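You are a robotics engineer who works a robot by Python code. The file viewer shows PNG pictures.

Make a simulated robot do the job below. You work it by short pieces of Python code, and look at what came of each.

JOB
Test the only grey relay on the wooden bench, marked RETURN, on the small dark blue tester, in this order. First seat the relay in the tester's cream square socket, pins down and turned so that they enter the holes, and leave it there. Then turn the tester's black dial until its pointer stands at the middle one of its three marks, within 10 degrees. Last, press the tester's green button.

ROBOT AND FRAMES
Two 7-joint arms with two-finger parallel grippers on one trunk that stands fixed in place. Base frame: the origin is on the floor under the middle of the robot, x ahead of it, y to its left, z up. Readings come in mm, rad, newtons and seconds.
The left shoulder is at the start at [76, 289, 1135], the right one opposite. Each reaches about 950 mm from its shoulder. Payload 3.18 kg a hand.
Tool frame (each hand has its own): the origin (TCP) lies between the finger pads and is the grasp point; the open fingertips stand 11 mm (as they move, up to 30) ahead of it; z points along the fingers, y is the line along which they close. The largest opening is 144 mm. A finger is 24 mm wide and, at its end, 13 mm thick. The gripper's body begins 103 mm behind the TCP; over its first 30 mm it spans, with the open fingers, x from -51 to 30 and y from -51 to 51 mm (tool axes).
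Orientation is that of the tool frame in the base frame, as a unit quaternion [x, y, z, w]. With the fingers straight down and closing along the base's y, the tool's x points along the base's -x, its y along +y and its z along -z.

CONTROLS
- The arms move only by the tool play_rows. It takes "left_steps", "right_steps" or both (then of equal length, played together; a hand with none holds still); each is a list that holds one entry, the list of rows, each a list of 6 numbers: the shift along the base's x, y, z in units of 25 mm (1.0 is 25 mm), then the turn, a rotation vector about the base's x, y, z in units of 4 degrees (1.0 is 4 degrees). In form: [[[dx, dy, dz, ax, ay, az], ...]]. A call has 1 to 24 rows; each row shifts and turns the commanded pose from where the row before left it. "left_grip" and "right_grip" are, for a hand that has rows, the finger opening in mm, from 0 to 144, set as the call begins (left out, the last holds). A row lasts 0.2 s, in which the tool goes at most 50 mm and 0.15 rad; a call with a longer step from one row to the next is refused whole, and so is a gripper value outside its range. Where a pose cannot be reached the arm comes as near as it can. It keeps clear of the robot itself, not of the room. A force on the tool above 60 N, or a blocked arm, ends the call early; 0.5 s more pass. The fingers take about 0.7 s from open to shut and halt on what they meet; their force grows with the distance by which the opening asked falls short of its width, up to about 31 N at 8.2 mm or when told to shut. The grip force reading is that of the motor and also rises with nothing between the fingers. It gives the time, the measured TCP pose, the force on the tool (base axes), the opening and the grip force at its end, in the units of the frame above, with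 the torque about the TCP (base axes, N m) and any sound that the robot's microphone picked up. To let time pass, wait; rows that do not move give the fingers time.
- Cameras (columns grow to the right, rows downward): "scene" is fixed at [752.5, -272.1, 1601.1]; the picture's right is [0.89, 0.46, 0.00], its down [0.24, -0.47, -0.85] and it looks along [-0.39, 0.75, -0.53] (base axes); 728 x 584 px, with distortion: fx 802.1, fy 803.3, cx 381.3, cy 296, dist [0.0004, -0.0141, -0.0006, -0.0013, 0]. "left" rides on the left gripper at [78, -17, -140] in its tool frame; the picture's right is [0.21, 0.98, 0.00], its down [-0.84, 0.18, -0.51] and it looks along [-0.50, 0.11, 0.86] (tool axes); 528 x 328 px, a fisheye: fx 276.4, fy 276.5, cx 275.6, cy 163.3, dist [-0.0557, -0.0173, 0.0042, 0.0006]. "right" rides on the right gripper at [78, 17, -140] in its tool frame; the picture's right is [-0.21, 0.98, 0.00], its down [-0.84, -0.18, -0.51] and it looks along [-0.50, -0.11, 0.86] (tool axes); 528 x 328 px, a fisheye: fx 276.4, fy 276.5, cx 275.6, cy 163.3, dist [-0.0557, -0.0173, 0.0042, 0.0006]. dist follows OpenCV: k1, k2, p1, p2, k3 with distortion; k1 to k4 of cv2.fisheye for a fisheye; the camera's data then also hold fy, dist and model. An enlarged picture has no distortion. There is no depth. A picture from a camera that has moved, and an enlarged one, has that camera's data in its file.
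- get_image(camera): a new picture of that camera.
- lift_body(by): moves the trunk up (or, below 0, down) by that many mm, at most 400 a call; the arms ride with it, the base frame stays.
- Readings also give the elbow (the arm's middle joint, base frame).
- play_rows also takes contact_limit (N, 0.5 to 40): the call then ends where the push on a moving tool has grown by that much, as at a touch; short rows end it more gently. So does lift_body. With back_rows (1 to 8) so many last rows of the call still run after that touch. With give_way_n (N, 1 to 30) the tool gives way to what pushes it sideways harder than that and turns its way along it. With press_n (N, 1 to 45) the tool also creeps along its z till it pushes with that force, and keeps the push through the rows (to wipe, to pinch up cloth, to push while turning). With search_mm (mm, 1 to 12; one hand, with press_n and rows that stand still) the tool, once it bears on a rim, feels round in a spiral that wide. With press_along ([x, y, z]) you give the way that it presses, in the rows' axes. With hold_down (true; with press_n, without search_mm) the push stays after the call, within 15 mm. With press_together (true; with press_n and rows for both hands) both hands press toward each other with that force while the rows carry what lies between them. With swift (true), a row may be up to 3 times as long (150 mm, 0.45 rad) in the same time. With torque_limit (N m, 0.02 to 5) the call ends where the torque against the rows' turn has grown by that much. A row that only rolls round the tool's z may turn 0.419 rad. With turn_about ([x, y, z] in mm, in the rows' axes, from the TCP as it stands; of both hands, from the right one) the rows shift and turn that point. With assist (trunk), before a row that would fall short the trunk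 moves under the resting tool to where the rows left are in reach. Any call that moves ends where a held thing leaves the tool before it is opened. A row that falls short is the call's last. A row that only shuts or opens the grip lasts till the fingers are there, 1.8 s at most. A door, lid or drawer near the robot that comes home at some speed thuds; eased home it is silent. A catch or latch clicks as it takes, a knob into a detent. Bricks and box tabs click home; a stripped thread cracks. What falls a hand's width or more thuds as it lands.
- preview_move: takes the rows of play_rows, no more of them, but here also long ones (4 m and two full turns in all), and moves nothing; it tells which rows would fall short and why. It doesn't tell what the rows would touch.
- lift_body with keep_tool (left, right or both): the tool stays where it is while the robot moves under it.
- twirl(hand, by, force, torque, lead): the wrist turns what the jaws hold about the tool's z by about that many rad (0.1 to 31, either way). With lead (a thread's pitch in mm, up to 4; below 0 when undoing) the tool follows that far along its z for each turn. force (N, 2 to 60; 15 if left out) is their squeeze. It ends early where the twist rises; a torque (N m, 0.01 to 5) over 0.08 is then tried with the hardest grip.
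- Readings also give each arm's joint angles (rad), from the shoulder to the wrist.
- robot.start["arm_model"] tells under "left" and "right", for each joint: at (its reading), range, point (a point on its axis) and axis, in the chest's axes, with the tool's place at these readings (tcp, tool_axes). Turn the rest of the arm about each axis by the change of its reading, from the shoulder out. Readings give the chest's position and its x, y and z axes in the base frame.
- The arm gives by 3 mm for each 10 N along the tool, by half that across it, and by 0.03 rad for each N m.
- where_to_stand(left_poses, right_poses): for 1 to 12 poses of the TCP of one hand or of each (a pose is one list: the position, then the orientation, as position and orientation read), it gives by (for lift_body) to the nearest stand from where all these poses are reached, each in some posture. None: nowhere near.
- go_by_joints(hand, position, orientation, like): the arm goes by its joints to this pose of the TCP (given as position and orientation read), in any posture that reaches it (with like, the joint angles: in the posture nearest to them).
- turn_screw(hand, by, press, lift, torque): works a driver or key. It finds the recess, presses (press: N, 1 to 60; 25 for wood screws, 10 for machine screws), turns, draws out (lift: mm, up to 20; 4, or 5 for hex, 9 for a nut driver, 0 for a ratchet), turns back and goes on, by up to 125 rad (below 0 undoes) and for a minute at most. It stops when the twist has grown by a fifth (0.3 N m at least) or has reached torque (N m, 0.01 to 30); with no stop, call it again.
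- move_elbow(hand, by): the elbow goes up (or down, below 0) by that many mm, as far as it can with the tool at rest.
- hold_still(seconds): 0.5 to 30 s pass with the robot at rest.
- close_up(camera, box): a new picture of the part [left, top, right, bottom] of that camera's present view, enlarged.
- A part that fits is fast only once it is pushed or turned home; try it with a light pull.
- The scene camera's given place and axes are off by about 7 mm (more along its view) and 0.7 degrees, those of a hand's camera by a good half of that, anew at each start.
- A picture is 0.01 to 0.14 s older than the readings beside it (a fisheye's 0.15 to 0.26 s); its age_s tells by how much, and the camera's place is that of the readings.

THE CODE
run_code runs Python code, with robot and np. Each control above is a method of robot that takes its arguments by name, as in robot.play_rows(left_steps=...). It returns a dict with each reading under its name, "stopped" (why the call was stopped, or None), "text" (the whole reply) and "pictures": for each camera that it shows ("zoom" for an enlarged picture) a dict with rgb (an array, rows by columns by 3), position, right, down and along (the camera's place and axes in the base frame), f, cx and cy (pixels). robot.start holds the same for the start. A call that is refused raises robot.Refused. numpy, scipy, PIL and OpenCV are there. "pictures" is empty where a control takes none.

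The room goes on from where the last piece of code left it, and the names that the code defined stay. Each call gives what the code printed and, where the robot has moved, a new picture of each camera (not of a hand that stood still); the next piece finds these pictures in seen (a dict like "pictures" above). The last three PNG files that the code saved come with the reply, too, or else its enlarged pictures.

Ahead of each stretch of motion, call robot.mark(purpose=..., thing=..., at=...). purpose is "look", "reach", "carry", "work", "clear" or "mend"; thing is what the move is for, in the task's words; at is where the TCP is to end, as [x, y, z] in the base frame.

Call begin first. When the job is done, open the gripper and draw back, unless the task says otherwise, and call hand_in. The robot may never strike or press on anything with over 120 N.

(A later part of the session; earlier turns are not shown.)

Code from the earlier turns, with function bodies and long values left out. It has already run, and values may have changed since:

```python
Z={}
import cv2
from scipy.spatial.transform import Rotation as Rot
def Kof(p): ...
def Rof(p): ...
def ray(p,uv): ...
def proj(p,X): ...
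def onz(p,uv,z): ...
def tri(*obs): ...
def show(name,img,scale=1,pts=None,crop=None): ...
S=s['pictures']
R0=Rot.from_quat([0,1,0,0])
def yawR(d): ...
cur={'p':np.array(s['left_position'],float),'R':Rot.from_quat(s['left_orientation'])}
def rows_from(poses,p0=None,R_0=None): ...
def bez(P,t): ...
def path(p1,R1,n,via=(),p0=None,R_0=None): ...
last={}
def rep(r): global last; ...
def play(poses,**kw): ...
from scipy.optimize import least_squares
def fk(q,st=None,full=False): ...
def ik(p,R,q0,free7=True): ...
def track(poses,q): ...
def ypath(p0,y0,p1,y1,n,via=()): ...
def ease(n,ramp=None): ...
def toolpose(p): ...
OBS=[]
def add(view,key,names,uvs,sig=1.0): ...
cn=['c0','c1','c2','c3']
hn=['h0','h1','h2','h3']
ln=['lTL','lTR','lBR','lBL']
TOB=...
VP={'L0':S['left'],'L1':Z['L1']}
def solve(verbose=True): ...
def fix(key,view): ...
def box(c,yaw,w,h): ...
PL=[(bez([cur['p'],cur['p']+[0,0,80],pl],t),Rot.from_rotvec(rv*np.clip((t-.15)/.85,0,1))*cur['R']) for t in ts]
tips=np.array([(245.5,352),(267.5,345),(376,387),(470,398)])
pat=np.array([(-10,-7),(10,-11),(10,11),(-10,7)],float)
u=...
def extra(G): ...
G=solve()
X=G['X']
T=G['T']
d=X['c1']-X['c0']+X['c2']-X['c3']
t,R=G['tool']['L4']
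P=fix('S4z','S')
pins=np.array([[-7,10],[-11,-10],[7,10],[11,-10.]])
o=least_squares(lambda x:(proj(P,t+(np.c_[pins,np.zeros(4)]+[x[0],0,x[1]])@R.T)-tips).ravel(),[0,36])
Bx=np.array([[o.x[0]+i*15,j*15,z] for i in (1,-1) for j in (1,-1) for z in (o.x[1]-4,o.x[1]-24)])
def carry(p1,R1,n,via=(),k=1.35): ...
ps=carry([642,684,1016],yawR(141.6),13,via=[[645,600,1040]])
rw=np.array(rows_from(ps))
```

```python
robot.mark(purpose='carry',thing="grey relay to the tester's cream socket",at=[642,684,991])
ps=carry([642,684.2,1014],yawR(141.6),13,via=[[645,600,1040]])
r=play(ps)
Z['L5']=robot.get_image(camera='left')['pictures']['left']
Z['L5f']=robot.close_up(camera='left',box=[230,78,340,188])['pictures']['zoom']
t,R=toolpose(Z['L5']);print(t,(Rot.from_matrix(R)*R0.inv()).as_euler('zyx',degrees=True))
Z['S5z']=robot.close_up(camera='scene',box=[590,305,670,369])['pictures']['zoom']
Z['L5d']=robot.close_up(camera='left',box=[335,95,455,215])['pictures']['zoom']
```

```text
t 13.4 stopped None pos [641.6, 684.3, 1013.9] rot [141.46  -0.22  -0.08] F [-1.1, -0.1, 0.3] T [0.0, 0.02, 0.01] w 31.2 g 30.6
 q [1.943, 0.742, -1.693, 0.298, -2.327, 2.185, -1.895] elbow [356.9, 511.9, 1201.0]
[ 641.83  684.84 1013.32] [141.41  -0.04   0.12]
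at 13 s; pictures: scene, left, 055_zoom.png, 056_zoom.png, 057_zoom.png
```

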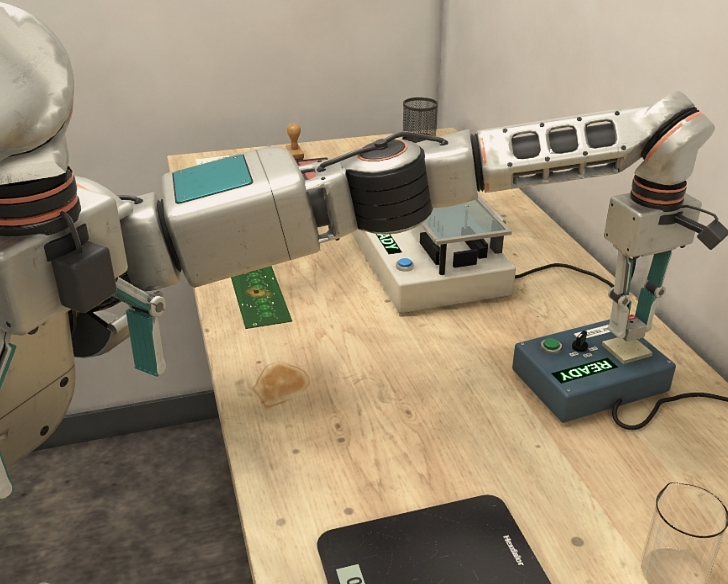

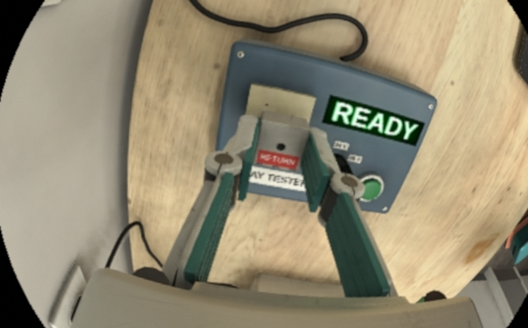

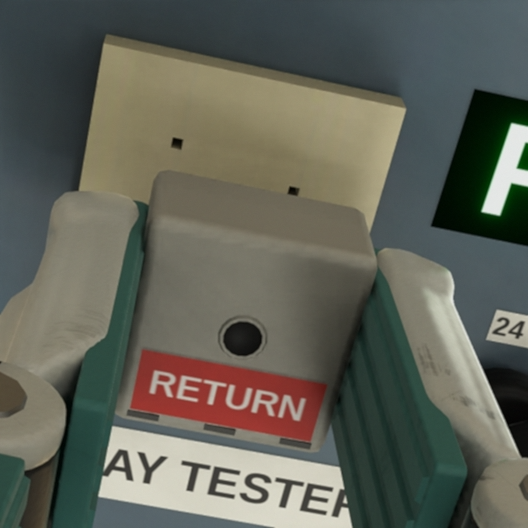

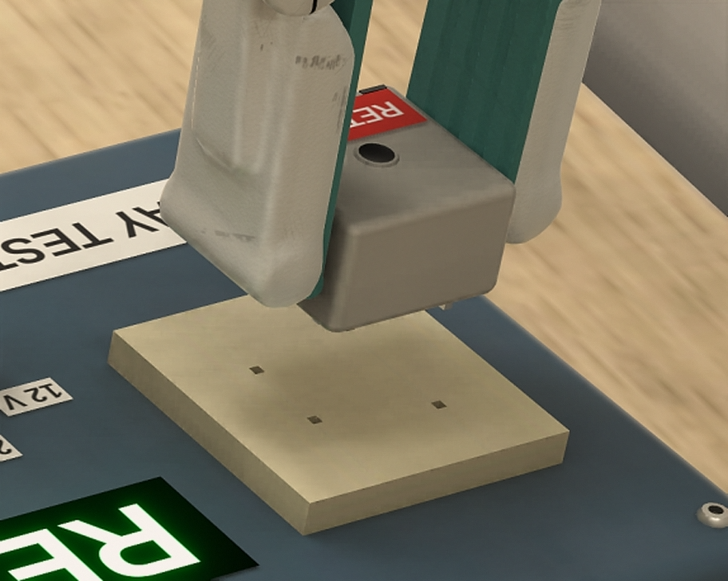

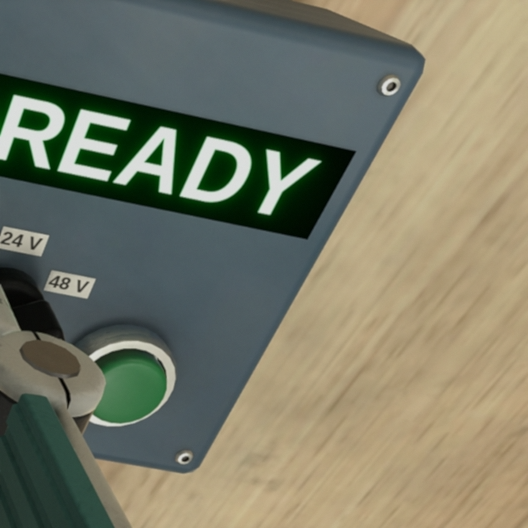

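```python
from scipy.ndimage import map_coordinates,gaussian_filter
from scipy.spatial import ConvexHull
def blob(key,uv,rad):
    g=Z[key]['rgb'].astype(float).mean(2);x,y=int(round(uv[0])),int(round(uv[1]))
    w=g[y-rad:y+rad+1,x-rad:x+rad+1];bg=np.median(np.r_[w[0],w[-1],w[:,0],w[:,-1]]);mn=w.min()
    m=np.clip((bg-w)/(bg-mn)*2.5-.4,0,1);yy,xx=np.mgrid[-rad:rad+1,-rad:rad+1]
    return (x+(m*xx).sum()/m.sum(),y+(m*yy).sum()/m.sum())
h5=[blob('L5f',(293.5,191),9),blob('L5f',(177,144),10)];print(h5,blob('S5z',(376,153),26),blob('L5f',(243,338),27),blob('L4f',(269,287),34),blob('relay2',(370,201),42))
VP['L5']=Z['L5']
add('L5','L5f',['h0','h1','c0','c1'],h5+[(406,108),(104,43)])
add('L5','L5d',['s0','s3'],[(390,86),(185,459)],1.5)
add('S','S5z',['h0','h1','h3','c0','c1','c3'],[blob('S5z',(315,420),12),blob('S5z',(439,404),12),blob('S5z',(256,370),12),(309,503),(569.5,431),(113.5,331)])
for n,u in zip(ln+['dot'],[(141.5,349.5),(329.5,384),(313.5,443),(129.5,409.5),(243,338.5)]): TOB.append(('L5','L5f','L5','t'+n,u,1.0))
for n,u in zip(['dot','lTL','lBL'],[(376,153),(428,121),(387,91.5)]): TOB.append(('S','S5z','L5','t'+n,u,1.0))
G=solve();X=G['X'];T=G['T']
# rounded box outline fit in the bench views: where is the body's middle against the dot?
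sp=np.random.RandomState(0).normal(size=(400,3));sp/=np.linalg.norm(sp,axis=1)[:,None]
def hull(P,c,Rb,a,b,r):
    cs=np.array([[i*(a-r),j*(a-r),k*(b-r)] for i in(1,-1) for j in(1,-1) for k in(1,-1)])
    uv=proj(P,c+((cs[:,None]+r*sp[None]).reshape(-1,3))@Rb.T);return uv,ConvexHull(uv)
def edges(key,uv,H,rng=9):
    im=gaussian_filter(Z[key]['rgb'].astype(float),(1,1,0));V=uv[H.vertices];out=[]
    for p,q in zip(V,np.roll(V,-1,0)):
        L=np.linalg.norm(q-p)
        if L<20: continue
        d=(q-p)/L;n=np.array([d[1],-d[0]]);ss=np.arange(-rng,rng+.01,.25)
        for tt in np.arange(6,L-5,10):
            pr=np.mean([[map_coordinates(im[:,:,ch],(p+d*(tt+e)+ss[:,None]*n)[:,::-1].T,order=1) for ch in range(3)] for e in range(-4,5)],0)
            g=np.linalg.norm(np.gradient(pr,axis=1),axis=0);out.append(p+d*tt+n*ss[gaussian_filter(g,2).argmax()])
    return np.array(out)
Rb=Rot.from_euler('z',-8.8,degrees=True).as_matrix()
x=np.r_[X['dot']+[-.5,0,-10.2],15.2,10,1.5];vs=[('L1z','L1'),('L2f','L2'),('relay2','S')]
for it in range(2):
    E={k:edges(k,*hull(fix(k,v),x[:3],Rb,*x[3:]),rng=8-3*it) for k,v in vs}
    def f(x):
        return np.concatenate([(E[k]@H.equations[:,:2].T+H.equations[:,2]).max(1) for k,v in vs for H in [hull(fix(k,v),x[:3],Rb,*x[3:])[1]]])
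    o=least_squares(f,x,loss='soft_l1',f_scale=.7);x=o.x
print('body',x,'rms',np.median(np.abs(o.fun)),'centre - dot (relay axes)',Rb.T@(x[:3]-X['dot']))
show('a.png',Z['relay2']['rgb'],1,E['relay2']);show('b.png',Z['L2f']['rgb'],2,E['L2f'],crop=(130,90,410,380))
t,R=G['tool']['L5'];sock=np.mean([X[n] for n in hn],0)
print('dot world',t+R@T['tdot'],'socket',sock,'socket in tool',R.T@(sock-t))
```

```text
[(np.float64(292.9306742457704), np.float64(190.70693065504196)), (np.float64(176.6510244547257), np.float64(142.81405595946245))] (np.float64(374.6751374495446), np.float64(148.30583541367287)) (np.float64(241.73423561635744), np.float64(337.99221256709166)) (np.float64(268.8545264365489), np.float64(286.9421623871062)) (np.float64(369.6971156077402), np.float64(201.05498727296015))
cost 36.89892196361112 n 141 scene [ 5.34 -5.35  2.08  0.28 -0.78  0.53] mount [-2.66 -2.75  1.68 -0.2   0.24  0.17] tip 26.537801934444797 11.971724444699605
L0 [-0.15  0.18 -0.03  0.02  0.03  0.05]
L1 [ 0.21  0.08  0.64  0.02  0.02 -0.1 ]
L2 [ 0.33  0.29 -0.23  0.   -0.    0.  ]
L4 [-0.14 -0.08 -0.09 -0.01  0.    0.02]
L5 [-0.27 -0.47 -0.18 -0.03  0.02 -0.  ]
c0 [647.43 651.71 957.61] [0.45 0.43 1.33]
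c1 [677.68 689.13 957.67] [0.48 0.48 1.34]
c2 [640.29 719.36 957.63] [0.53 0.54 1.34]
c3 [610.07 681.6  957.66] [0.49 0.49 1.34]
dot [700.01 423.07 923.65] [0.39 0.33 1.41]
h0 [643.04 673.32 957.64] [0.47 0.45 1.34]
h1 [658.67 686.45 957.66] [0.48 0.47 1.34]
h2 [641.55 700.21 957.65] [0.51 0.52 1.34]
h3 [632.03 682.13 957.64] [0.48 0.48 1.34]
knot [673.49 370.14 899.43] [0.56 0.53 1.52]
lBL [688.28 438.01 923.62] [0.39 0.33 1.41]
lBR [684.14 412.22 923.6 ] [0.4  0.33 1.41]
lTL [697.67 436.6  923.62] [0.39 0.33 1.41]
lTR [693.61 410.92 923.61] [0.4  0.34 1.41]
ptr [583.64 652.93 976.42] [0.51 0.61 1.35]
s0 [598.92 559.68 952.81] [0.48 0.45 1.34]
s1 [700.77 686.21 952.85] [0.55 0.62 1.35]
s2 [613.02 757.1  952.84] [0.72 0.9  1.36]
s3 [511.24 630.14 952.83] [0.64 0.56 1.36]
tool tdot [ 0.94  0.01 13.23]
tool tlBL [-12.93 -12.95  13.36]
tool tlBR [-13.07  13.16  13.25]
tool tlTL [ -3.43 -13.01  13.31]
tool tlTR [-3.51 13.   13.28]
[(('Ltes', 'c2'), array([0.1, 1.5])), (('Ltes', 'c3'), array([-0.9, -2.1])), (('L5f', 'tlTR'), array([-2.1, -0.1])), (('L5f', 'tlBR'), array([-1.7, -1.1])), (('S5z', 'tlBL'), array([-0.2, -2.5]))]
body [699.53 422.92 913.49  15.25   9.91   1.27] rms 0.9940434845143926 centre - dot (relay axes) [ -0.45  -0.22 -10.16]
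dot world [642.3  683.79 999.91] socket [643.82 685.53 957.65] socket in tool [ 1.07 -2.23 55.5 ]
at 13 s; pictures: a.png, b.png
```

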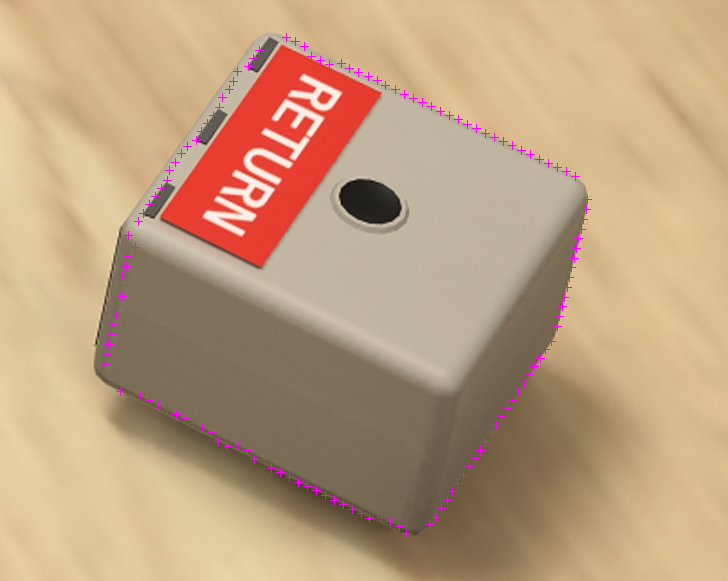

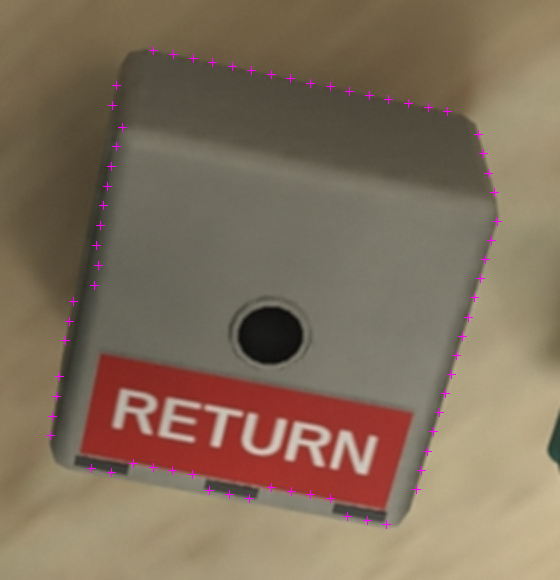

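```python
x=np.r_[X['dot']+[-.8,0,-10.2],15.6,10,1.8]
for it in range(2):
    E={k:edges(k,*hull(fix(k,v),x[:3],Rb,*x[3:]),rng=4) for k,v in vs}
    o=least_squares(f,x,loss='soft_l1',f_scale=.7);x=o.x
print('body',x,'rms',np.median(np.abs(o.fun)),'centre - dot (relay axes)',Rb.T@(x[:3]-X['dot']));body=x.copy()
t4,R4=G['tool']['L4'];P=fix('S4z','S')
o=least_squares(lambda x:(proj(P,t4+(np.c_[pins,np.zeros(4)]+[x[0],0.75,x[1]])@R4.T)-tips).ravel(),[0,36]);print('pins centre x,z',o.x,o.fun)
t,R=G['tool']['L5']
Z['S5y']=robot.close_up(camera='scene',box=[612,314,652,346])['pictures']['zoom']
cb=np.array([.2,0,T['tdot'][2]+10.1])
uv,H_=hull(fix('S5y','S'),t+R@cb,R,*body[3:])
pc=np.array([[cb[0]+px+i*.75,py+j*.75,37.3] for px,py in pins[2:] for i,j in((1,1),(1,-1),(-1,1))])
show('a.png',Z['S5y']['rgb'],1.5,np.r_[uv[H_.vertices][::3],proj(fix('S5y','S'),t+pc@R.T)])
show('c.png',Z['S5y']['rgb'],3,crop=(220,380,580,520))
uv,H_=hull(fix('L5f','L5'),t+R@cb,R,*body[3:])
show('b.png',Z['L5f']['rgb'],2,np.r_[uv[H_.vertices][::3],proj(fix('L5f','L5'),[X[n] for n in cn+hn])])
```

```text
body [699.02 423.26 913.12  15.57   9.12   0.23] rms 0.567972364246284 centre - dot (relay axes) [ -1.01   0.04 -10.53]
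pins centre x,z [-0.55 37.33] [ 1.41  1.17 -0.42 -1.43  0.85  0.98 -1.85 -0.76]
at 13 s; pictures: a.png, c.png, b.png
```

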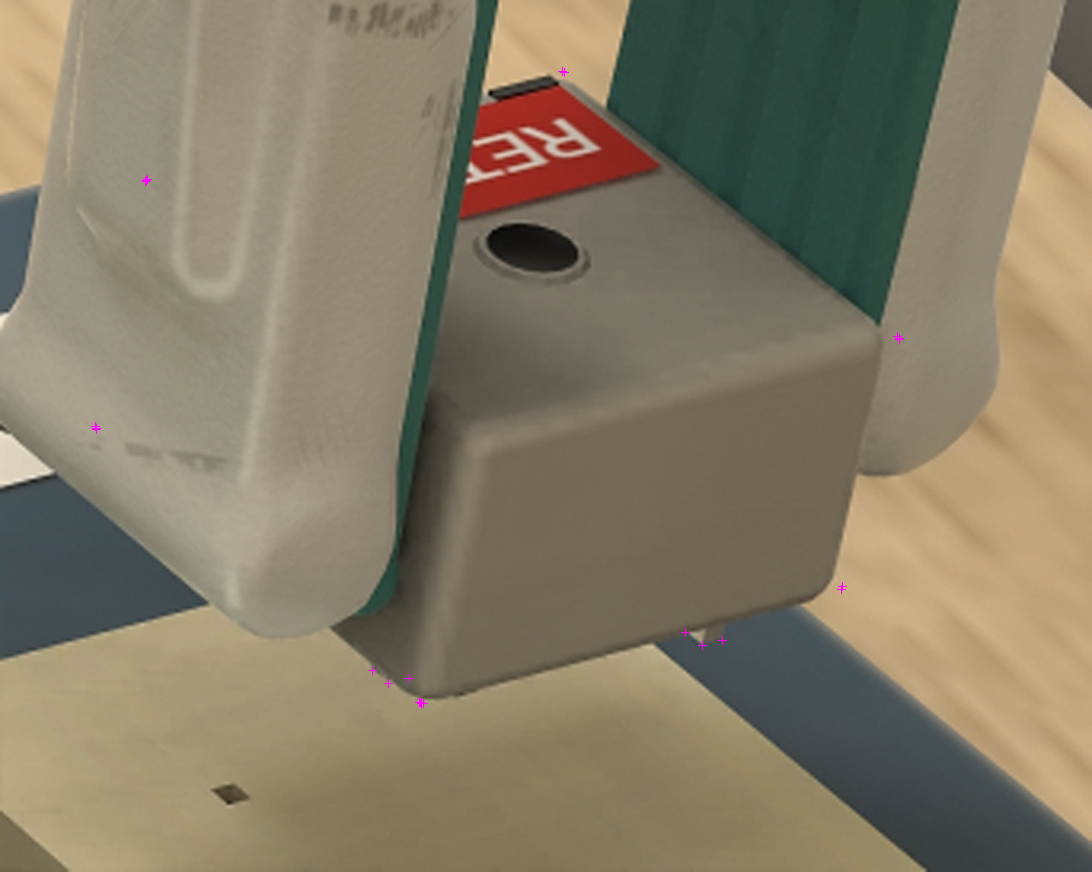

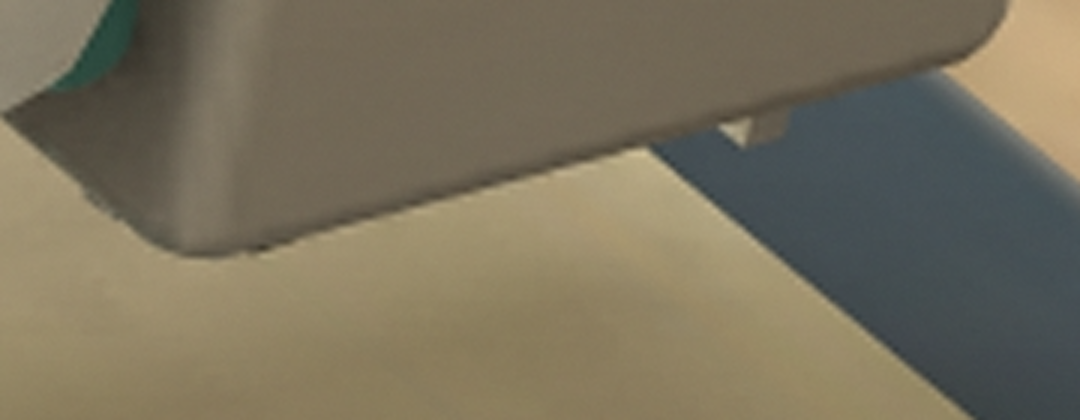

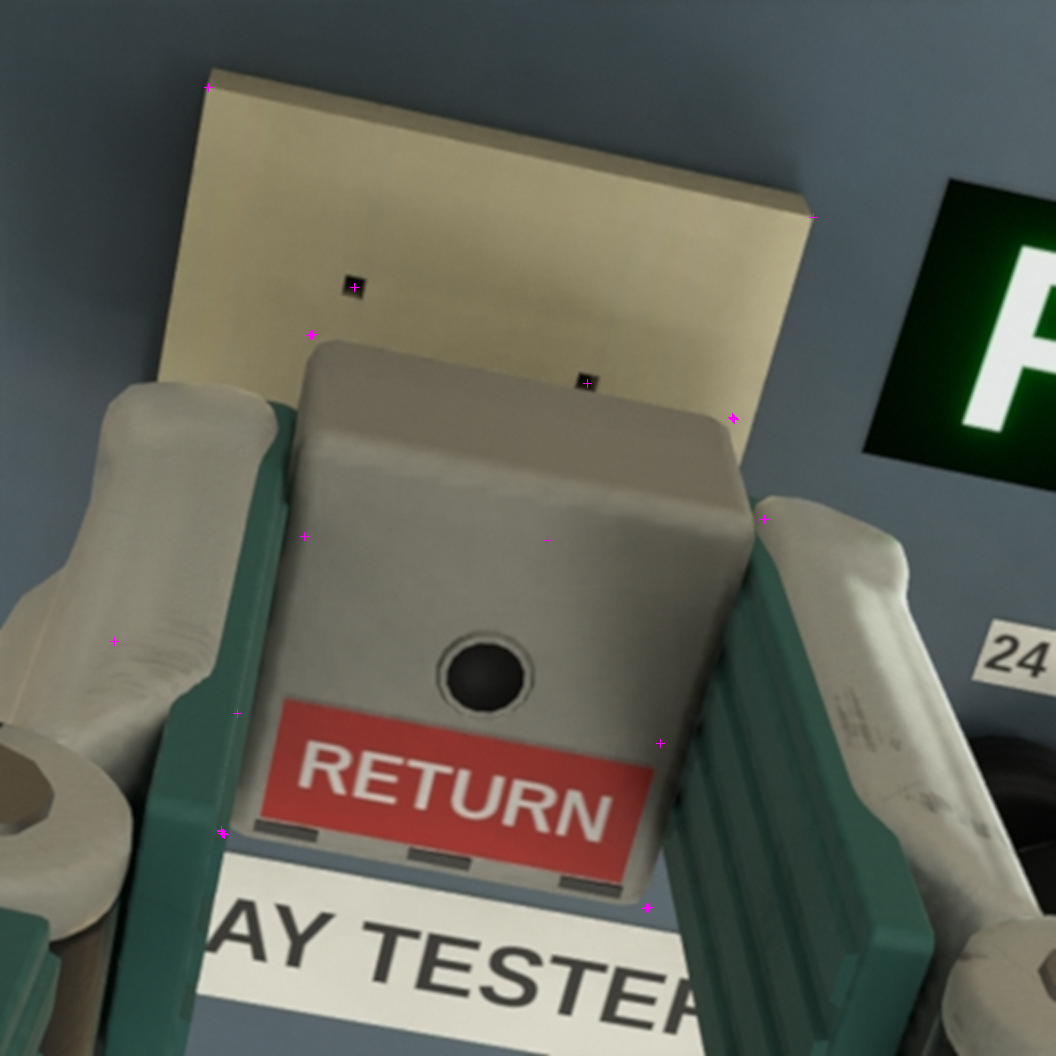

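```python
PC=np.array([0.05,-0.1,37.3])
t,R=G['tool']['L5'];d=sock-(t+R@PC);print(d)
robot.mark(purpose='carry',thing="grey relay to the tester's cream socket",at=[644,685,991])
tgt=cur['p']+d+[0,0,2.0]
r=play(path(tgt,cur['R'],4,via=[tgt+[0,0,8]]))
Z['L6']=robot.get_image(camera='left')['pictures']['left']
Z['L6f']=robot.close_up(camera='left',box=[230,78,340,188])['pictures']['zoom']
Z['S6y']=robot.close_up(camera='scene',box=[604,320,656,362])['pictures']['zoom']
t6,R6=toolpose(Z['L6']);t6=t6+G['dL5'][:3];R6=Rot.from_rotvec(np.radians(G['dL5'][3:])).as_matrix()@R6
print(t6,(Rot.from_matrix(R6)*R0.inv()).as_euler('zyx',degrees=True),'left to go',sock-(t6+R6@PC))
print(proj(fix('S6y','S'),[t6+R6@T['tdot'],t6+R6@T['tlTL'],t6+R6@(PC+[11.75,-9.25,0]),X['h1'],X['h0']]))
```

```text
[  2.14   1.05 -18.19]
t 14.7 stopped None pos [644.5, 684.0, 996.4] rot [141.46  -0.25   0.03] F [-0.3, 0.3, 0.2] T [0.01, -0.02, 0.02] w 31.2 g 31.0
 q [1.895, 0.749, -1.592, 0.307, -2.391, 2.164, -1.876] elbow [354.1, 514.2, 1190.6]
[643.81 686.08 996.39] [141.55  -0.12   0.03] left to go [-0.17 -0.62 -1.44]
[[378.66 164.36]
 [455.97 113.47]
 [481.63 400.05]
 [476.9  409.32]
 [288.29 432.36]]
at 15 s; pictures: scene, left, 062_zoom.png, 063_zoom.png
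```

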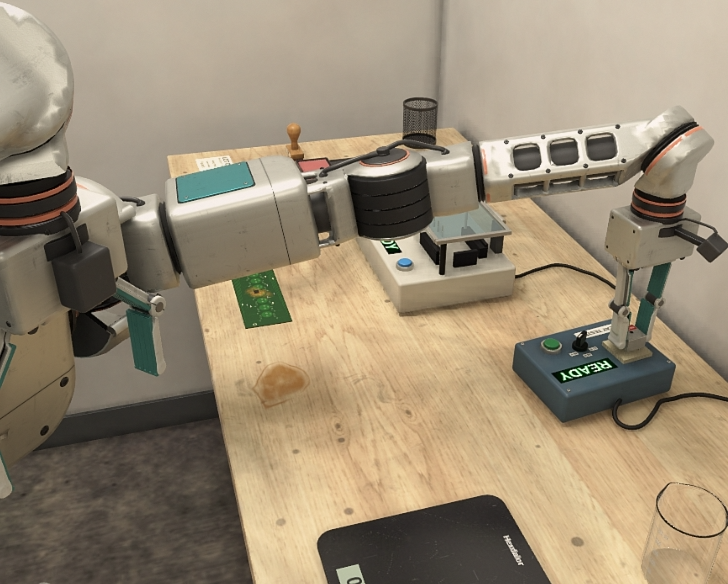

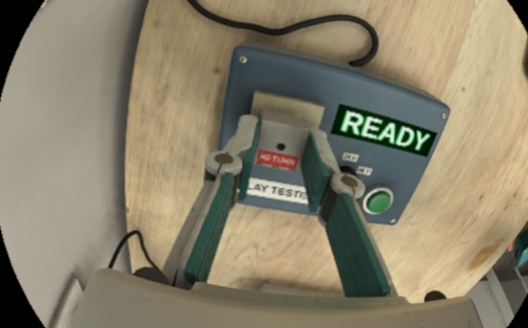

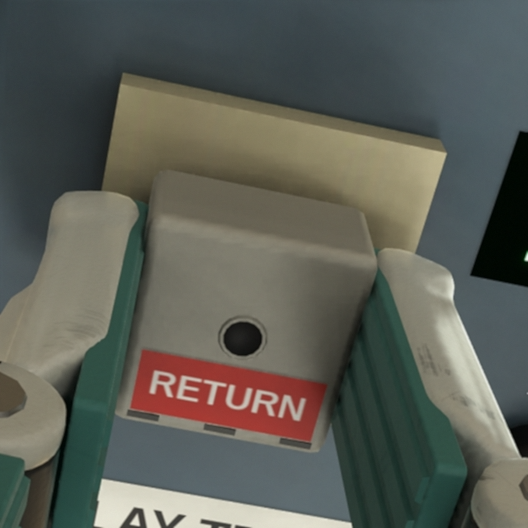

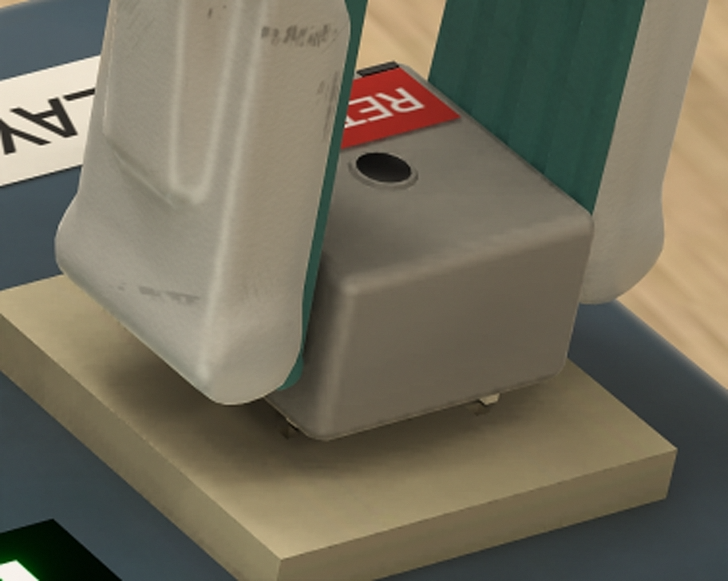

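```python
VP['L6']=Z['L6']
add('L6','L6f',['c0','c1'],[(446.5,154),(121,83)])
add('S','S6y',['c0','c1'],[(280.5,560),(677,450.5)])
for n,u in zip(['dot','lTL','lBL'],[(383.5,167),(461,117),(399.5,68.5)]): TOB.append(('S','S6y','L6','t'+n,u,1.0))
G=solve(False);X=G['X'];T=G['T']
t,R=G['tool']['L6'];sock=np.mean([X[n] for n in hn],0);PC=T['tdot']+[-.89,-.1,24.07]
print(G['dL5'],G['dL6'],T['tdot'],'left to go',sock-(t+R@PC))
pc=np.array([[PC[0]+px+i*.75,PC[1]+py+j*.75,PC[2]] for px,py in pins[2:] for i,j in((1,1),(1,-1),(-1,1))])
show('a.png',Z['S6y']['rgb'],4,np.r_[proj(fix('S6y','S'),t+pc@R.T),proj(fix('S6y','S'),[X['h0'],X['h1']])],crop=(260,370,530,460))
print(proj(fix('L6f','L6'),[X['c0'],X['c1']]),proj(fix('S6y','S'),t+R@T['tdot']))
```

```text
[-0.34 -0.71  0.17 -0.04  0.02 -0.01] [ 0.12  0.16 -0.56  0.   -0.01  0.02] [ 0.77  0.04 13.45] left to go [-0.62 -1.51 -0.67]
[[446.23 153.38]
 [120.61  83.01]] [[383.92 167.47]]
at 15 s; pictures: a.png
```

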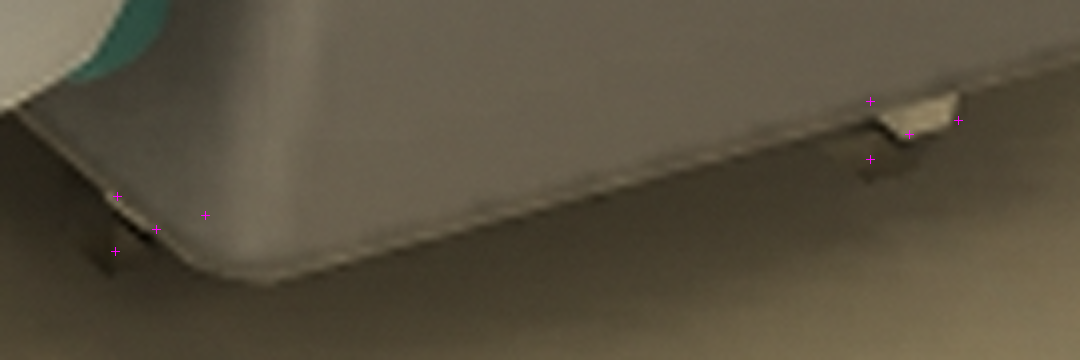

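```python
def track_pt(k0,uv,k1,rad=22,sr=45):
    a=Z[k0]['rgb'];b=Z[k1]['rgb'];x,y=int(round(uv[0])),int(round(uv[1]));pad=rad+sr
    a=cv2.copyMakeBorder(a,pad,pad,pad,pad,cv2.BORDER_REPLICATE);b=cv2.copyMakeBorder(b,pad,pad,pad,pad,cv2.BORDER_REPLICATE);x+=pad;y+=pad
    m=cv2.matchTemplate(b[y-rad-sr:y+rad+sr+1,x-rad-sr:x+rad+sr+1],a[y-rad:y+rad+1,x-rad:x+rad+1],cv2.TM_CCOEFF_NORMED)
    j,i=np.unravel_index(m[1:-1,1:-1].argmax(),m[1:-1,1:-1].shape);j+=1;i+=1
    sub=lambda l,c,r:(l-r)/(2*(l-2*c+r))
    return (float(uv[0]+i-sr+sub(*m[j,i-1:i+2])),float(uv[1]+j-sr+sub(*m[j-1:j+2,i])))
def check(n):
    global G,X,T,sock,PC
    v='L%d'%n
    Z[v+'f']=robot.close_up(camera='left',box=[230,78,340,188])['pictures']['zoom'];VP[v]=Z[v+'f']
    k='S%dy'%n;Z[k]=robot.close_up(camera='scene',box=[604,320,656,362])['pictures']['zoom']
    cs=[track_pt('L6f',u,v+'f',16) for u in [(446.5,154),(121,83)]];add(v,v+'f',['c0','c1'],cs)
    ds=track_pt('S6y',(383.5,167),k,30,70);TOB.append(('S',k,v,'tdot',ds,.7))
    print('corners',np.round(cs,1).tolist(),'dot',np.round(ds,1),'in hand',np.round(track_pt('L6f',(243,338.5),v+'f',30),1))
    G=solve(False);X=G['X'];T=G['T']
    t,R=G['tool'][v];sock=np.mean([X[n] for n in hn],0);PC=T['tdot']+[-.85,-.05,24.1]
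    print('tool',t,G['d'+v],'left to go',sock-(t+R@PC));return sock-(t+R@PC)
r=play(path(cur['p']+[-.6,-1.4,0],cur['R'],1))
d=check(7)
```

```text
t 15.3 stopped None pos [644.7, 685.4, 995.3] rot [141.46  -0.22  -0.08] F [-0.5, 0.0, 0.3] T [-0.02, -0.02, 0.03] w 31.2 g 30.3
 q [1.895, 0.766, -1.588, 0.346, -2.393, 2.168, -1.857] elbow [355.8, 518.1, 1190.2]
corners [[443.9, 155.2], [117.7, 83.6]] dot [376.8 172.5] in hand [243.  338.5]
tool [643.83 685.98 995.48] [ 0.02  0.84 -0.    0.02 -0.03  0.04] left to go [-0.15 -1.11 -0.02]
at 15 s; pictures: scene, 066_zoom.png, 067_zoom.png
```

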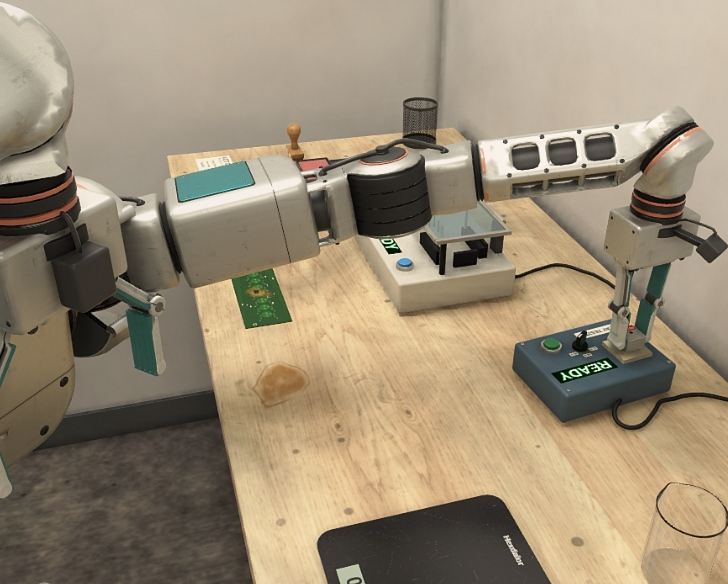

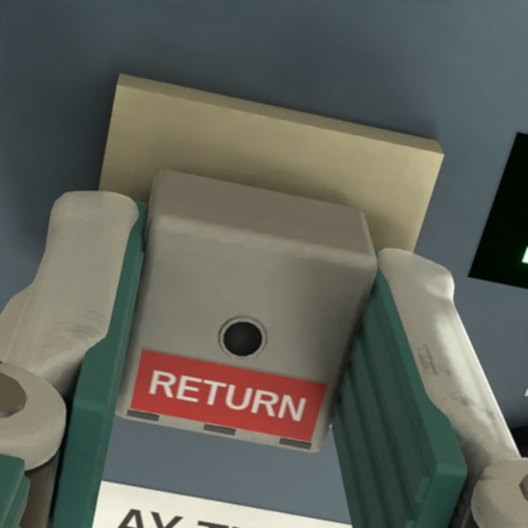

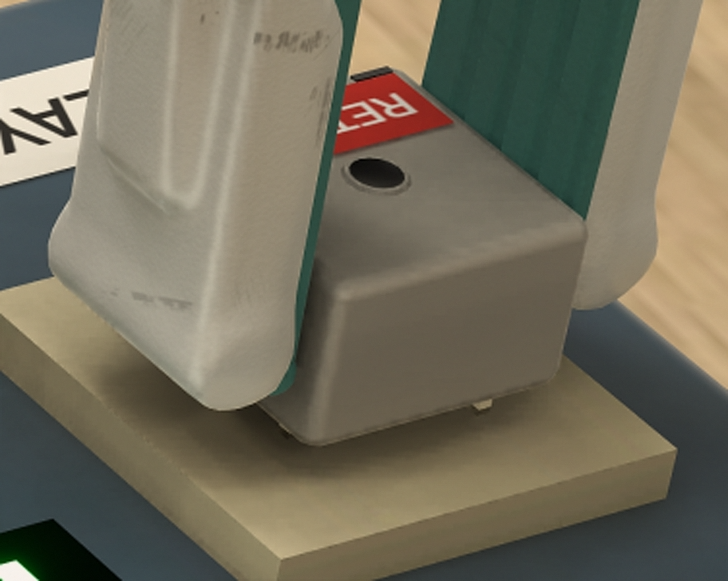

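```python
r=play(path(cur['p']+[-.1,-1.0,0],cur['R'],1))
d=check(8)
show('a.png',Z['S8y']['rgb'],4,proj(fix('S8y','S'),[X['h0'],X['h1']]),crop=(260,370,530,460))
```

```text
t 15.8 stopped None pos [642.4, 682.1, 995.0] rot [141.46  -0.22  -0.08] F [-0.1, -0.6, 0.1] T [0.01, -0.02, -0.01] w 31.2 g 30.5
 q [1.895, 0.78, -1.587, 0.377, -2.393, 2.169, -1.84] elbow [351.9, 522.9, 1191.2]
corners [[434.5, 157.1], [108.5, 86.0]] dot [371.2 179.6] in hand [243.  338.5]
tool [643.5  684.35 995.24] [ 0.15  0.85  0.37  0.01 -0.01  0.02] left to go [0.08 0.21 0.14]
at 16 s; pictures: scene, a.png
```

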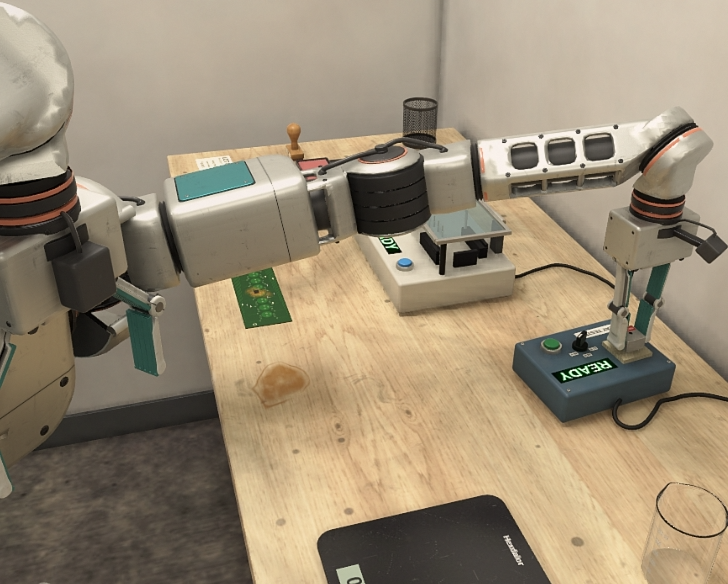

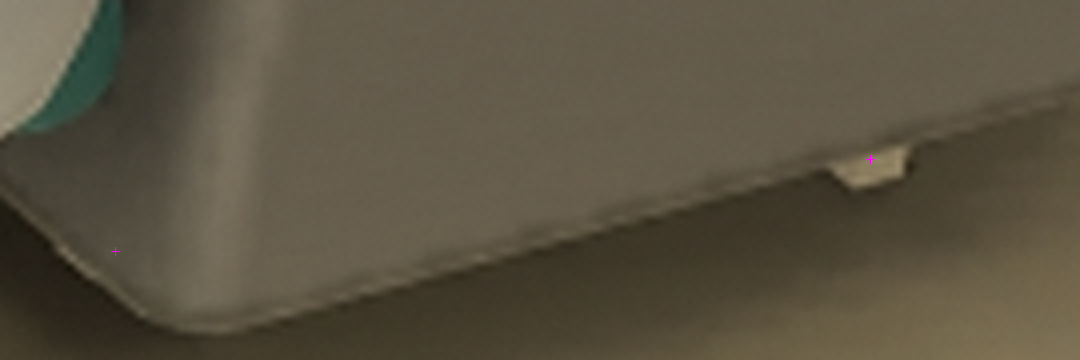

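```python
robot.mark(purpose='work',thing="press the grey relay into the cream socket",at=[643,684,991])
r=play([(cur['p'],cur['R'])]*4,press_n=18,search_mm=2)
print(r['text'])
d=check(9)
```

```text
t 28.2 stopped stopped in row 4 (left hand): it sank and bears again, or is held from two sides; the commanded pose is now the measured one pos [643.1, 684.1, 992.5] rot [140.99  -0.57  -0.45] F [-0.3, -3.0, 0.6] T [-0.07, 0.05, 0.02] w 31.2 g 30.7
 q [1.892, 0.787, -1.593, 0.377, -2.365, 2.154, -1.845] elbow [352.0, 525.2, 1190.4]
time_s: 28.2
left_position: [643.1, 684.1, 992.5]
left_orientation: [0.943, -0.334, 0.006, 0.002]
left_contact_force: [-0.3, -3.0, 0.6]
left_mean force: [0.72, -1.28, 8.01]
left_ft_torque: [-0.07, 0.05, 0.02]
left_gripper_width: 31.2
left_grasp_force: 30.7
left_joint angles: [1.892, 0.787, -1.593, 0.377, -2.365, 2.154, -1.845]
left_elbow: [352.0, 525.2, 1190.4]
right_position: [340.9, 32.7, 1199.1]
right_orientation: [0.0, 1.0, 0.0, 0.0]
right_contact_force: [0.1, -0.2, 0.8]
right_mean force: [-0.02, -0.01, 0.06]
right_ft_torque: [-0.04, 0.0, -0.02]
right_gripper_width: 143.6
right_grasp_force: 0.1
right_joint angles: [2.384, 0.101, -1.365, 1.646, -1.613, 2.169, -2.217]
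right_elbow: [354.8, -296.2, 1373.1]
left joints allow a turn about the tool's z of: [1.222, -4.887]
the left tool went since the first touch: [-0.1, 1.9, -3.4]
trunk travel left (down, up): [-218.0, 151.0]
chest position: [56.6, -0.4, 1138.8]
chest axes: [[0.992, 0.0, -0.1264], [0.0, 1.0, 0.0], [0.1264, 0.0, 0.992]]
stopped in row 4 (left hand): it sank and bears again, or is held from two sides; the commanded pose is now the measured one
corners [[440.2, 161.9], [107.3, 92.9]] dot [365.3 202.3] in hand [243.  338.6]
tool [643.33 685.37 991.9 ] [-0.27 -0.55  0.45 -0.01 -0.01  0.01] left to go [ 0.01 -0.23  3.34]
at 28 s; pictures: scene, left, 074_zoom.png, 075_zoom.png
```

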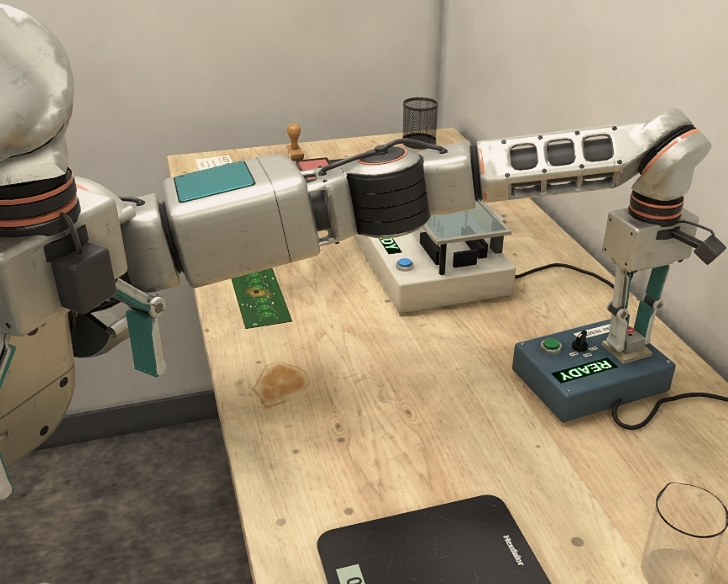

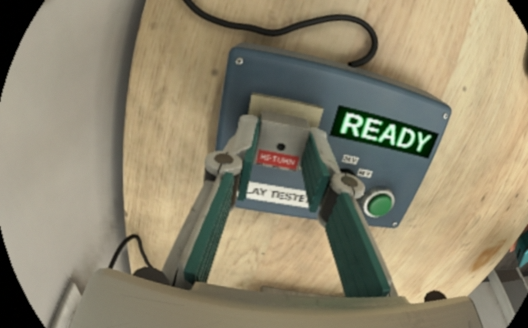

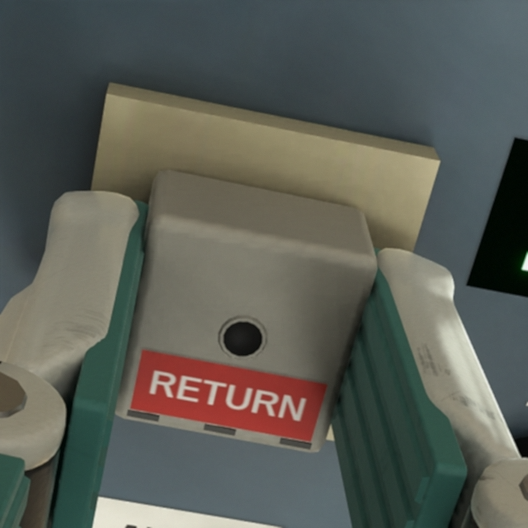

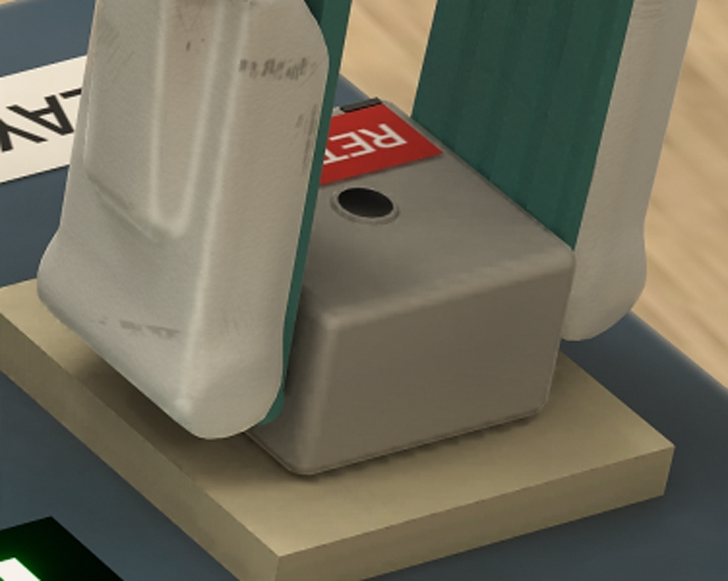

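```python
OBS[:]=[o for o in OBS if o[0]!='L9'];TOB[:]=[o for o in TOB if o[2]!='L9'];VP.pop('L9')
G=solve(False);X=G['X'];T=G['T'];sock=np.mean([X[n] for n in hn],0);PC=T['tdot']+[-.85,-.05,24.1]
def depth(k):
    P=fix(k,'S');zs=sock[2]
    c=[track_pt('S6y',u,k,20,25) for u in [(280.5,560),(677,450.5)]]
    sh=np.mean([onz(P,u,zs)-onz(P,u0,zs) for u,u0 in zip(c,[(280.5,560),(677,450.5)])],0)
    ds=track_pt('S6y',(383.5,167),k,30,70)
    base=sock+sh+yawR(141.2).apply([.85,0,0])
    o=least_squares(lambda h:proj(P,base+[0,0,h[0]])[0]-ds,[20])
    print('tester shift',sh,'relay top over socket',o.x,'res px',o.fun)
for k in ('S8y','S9y'): depth(k)
print('relay top over bench',X['dot'][2]-X['knot'][2])
im=np.clip((Z['S9y']['rgb']/255.)**.7*330-30,0,255).astype(np.uint8)
show('a.png',im,3,crop=(220,370,600,500))
show('b.png',Z['S4z']['rgb'],3,crop=(150,160,580,420))
```

```text
tester shift [-0. -0.  0.] relay top over socket [23.83] res px [2.23 0.48]
tester shift [-0.27  0.41  0.  ] relay top over socket [20.8] res px [1.01 0.22]
relay top over bench 24.116913271069848
at 28 s; pictures: a.png, b.png
```

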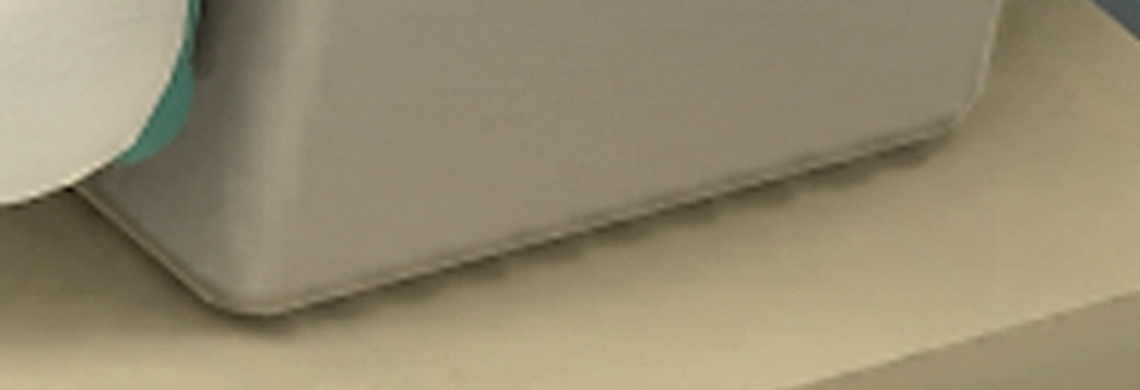

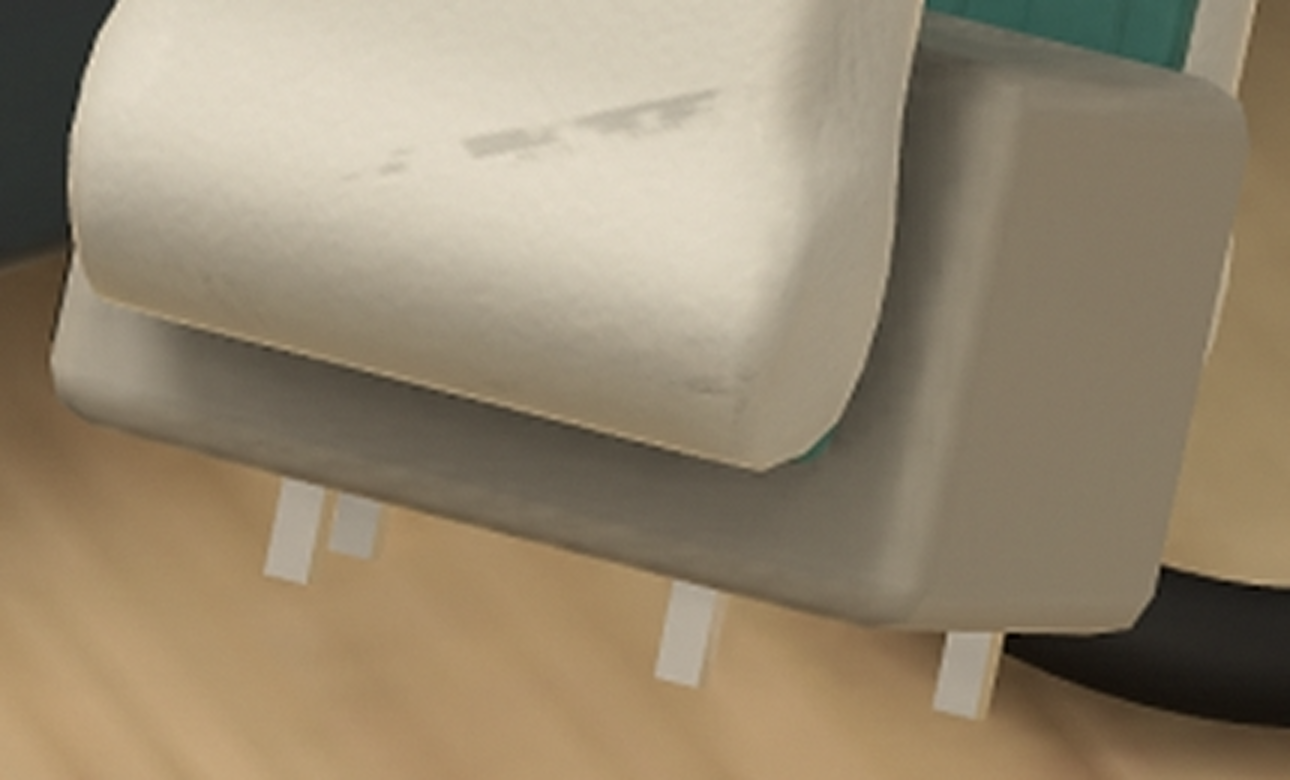

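```python
robot.mark(purpose='work',thing="press the grey relay home in the cream socket",at=[643,684,991])
r=play([(cur['p'],cur['R'])]*4,press_n=25,hold_down=True)
print(r['text'])
Z['S10y']=robot.close_up(camera='scene',box=[604,320,656,362])['pictures']['zoom']
Z['L10f']=robot.close_up(camera='left',box=[230,78,340,188])['pictures']['zoom']
depth('S10y');print(track_pt('L6f',(243,338.5),'L10f',30))
```

```text
t 29.2 stopped None pos [642.9, 683.6, 992.1] rot [140.74  -0.76   0.09] F [4.6, 4.2, 25.8] T [0.11, 0.19, -0.02] w 31.2 g 31.0
 q [1.885, 0.799, -1.588, 0.405, -2.361, 2.14, -1.826] elbow [347.3, 527.9, 1187.3]
time_s: 29.2
left_position: [642.9, 683.6, 992.1]
left_orientation: [0.942, -0.336, 0.006, -0.003]
left_contact_force: [4.6, 4.2, 25.8]
left_mean force: [1.49, 1.73, 15.79]
left_still pressing with: 25
left_ft_torque: [0.11, 0.19, -0.02]
left_gripper_width: 31.2
left_grasp_force: 31.0
left_joint angles: [1.885, 0.799, -1.588, 0.405, -2.361, 2.14, -1.826]
left_elbow: [347.3, 527.9, 1187.3]
right_position: [338.8, 31.9, 1199.7]
right_orientation: [0.0, 1.0, 0.001, 0.0]
right_contact_force: [0.0, -1.1, -1.0]
right_mean force: [0.17, -0.04, 0.37]
right_ft_torque: [0.0, -0.03, 0.02]
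right_gripper_width: 143.6
right_grasp_force: 0.1
right_joint angles: [2.381, 0.101, -1.367, 1.648, -1.613, 2.166, -2.215]
right_elbow: [354.8, -296.2, 1373.1]
left joints allow a turn about the tool's z of: [1.222, -4.887]
trunk travel left (down, up): [-218.0, 151.0]
chest position: [54.4, -0.3, 1138.2]
chest axes: [[0.9923, 0.0002, -0.1238], [0.0, 1.0, 0.0014], [0.1238, -0.0014, 0.9923]]
tester shift [-0.26  0.4   0.  ] relay top over socket [20.45] res px [1.67 0.36]
(242.7463260293007, 338.1864039003849)
at 29 s; pictures: scene, 078_zoom.png, 079_zoom.png
```

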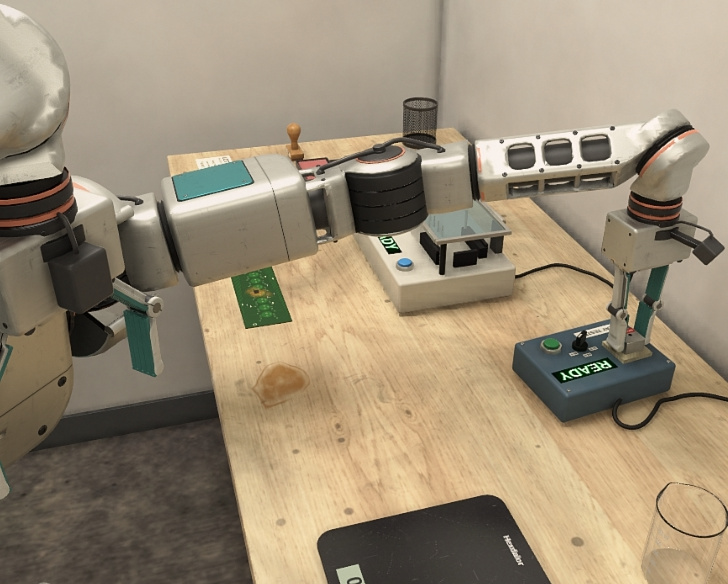

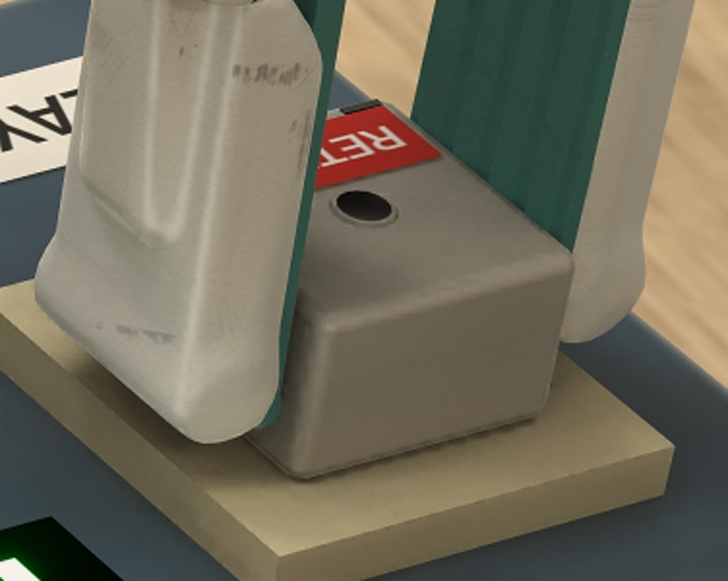

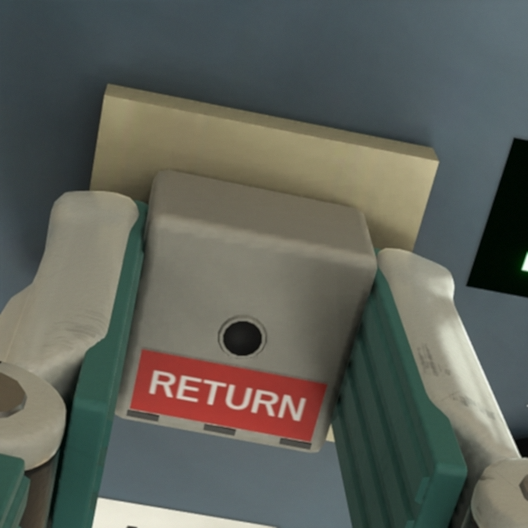

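```python
robot.mark(purpose='work',thing="light pull on the seated grey relay",at=[643,684,993])
p=cur['p']+[0,0,1.2]
r=play([(p,cur['R'])]*4)
print(r.get('left_mean force'),r['text'].splitlines()[-1])
Z['S11y']=robot.close_up(camera='scene',box=[604,320,656,362])['pictures']['zoom']
depth('S11y')
```

```text
t 30.1 stopped None pos [642.9, 683.6, 992.1] rot [140.74  -0.87   0.05] F [1.0, 2.8, 20.6] T [0.09, 0.13, -0.01] w 31.2 g 30.6
 q [1.887, 0.801, -1.59, 0.408, -2.361, 2.14, -1.824] elbow [346.8, 529.7, 1188.0]
[1.3, 2.27, 19.89] chest axes: [[0.9922, 0.0002, -0.1246], [0.0, 1.0, 0.0012], [0.1246, -0.0012, 0.9922]]
tester shift [-0.26  0.4   0.  ] relay top over socket [20.42] res px [1.18 0.26]
at 30 s; pictures: scene, 082_zoom.png
```

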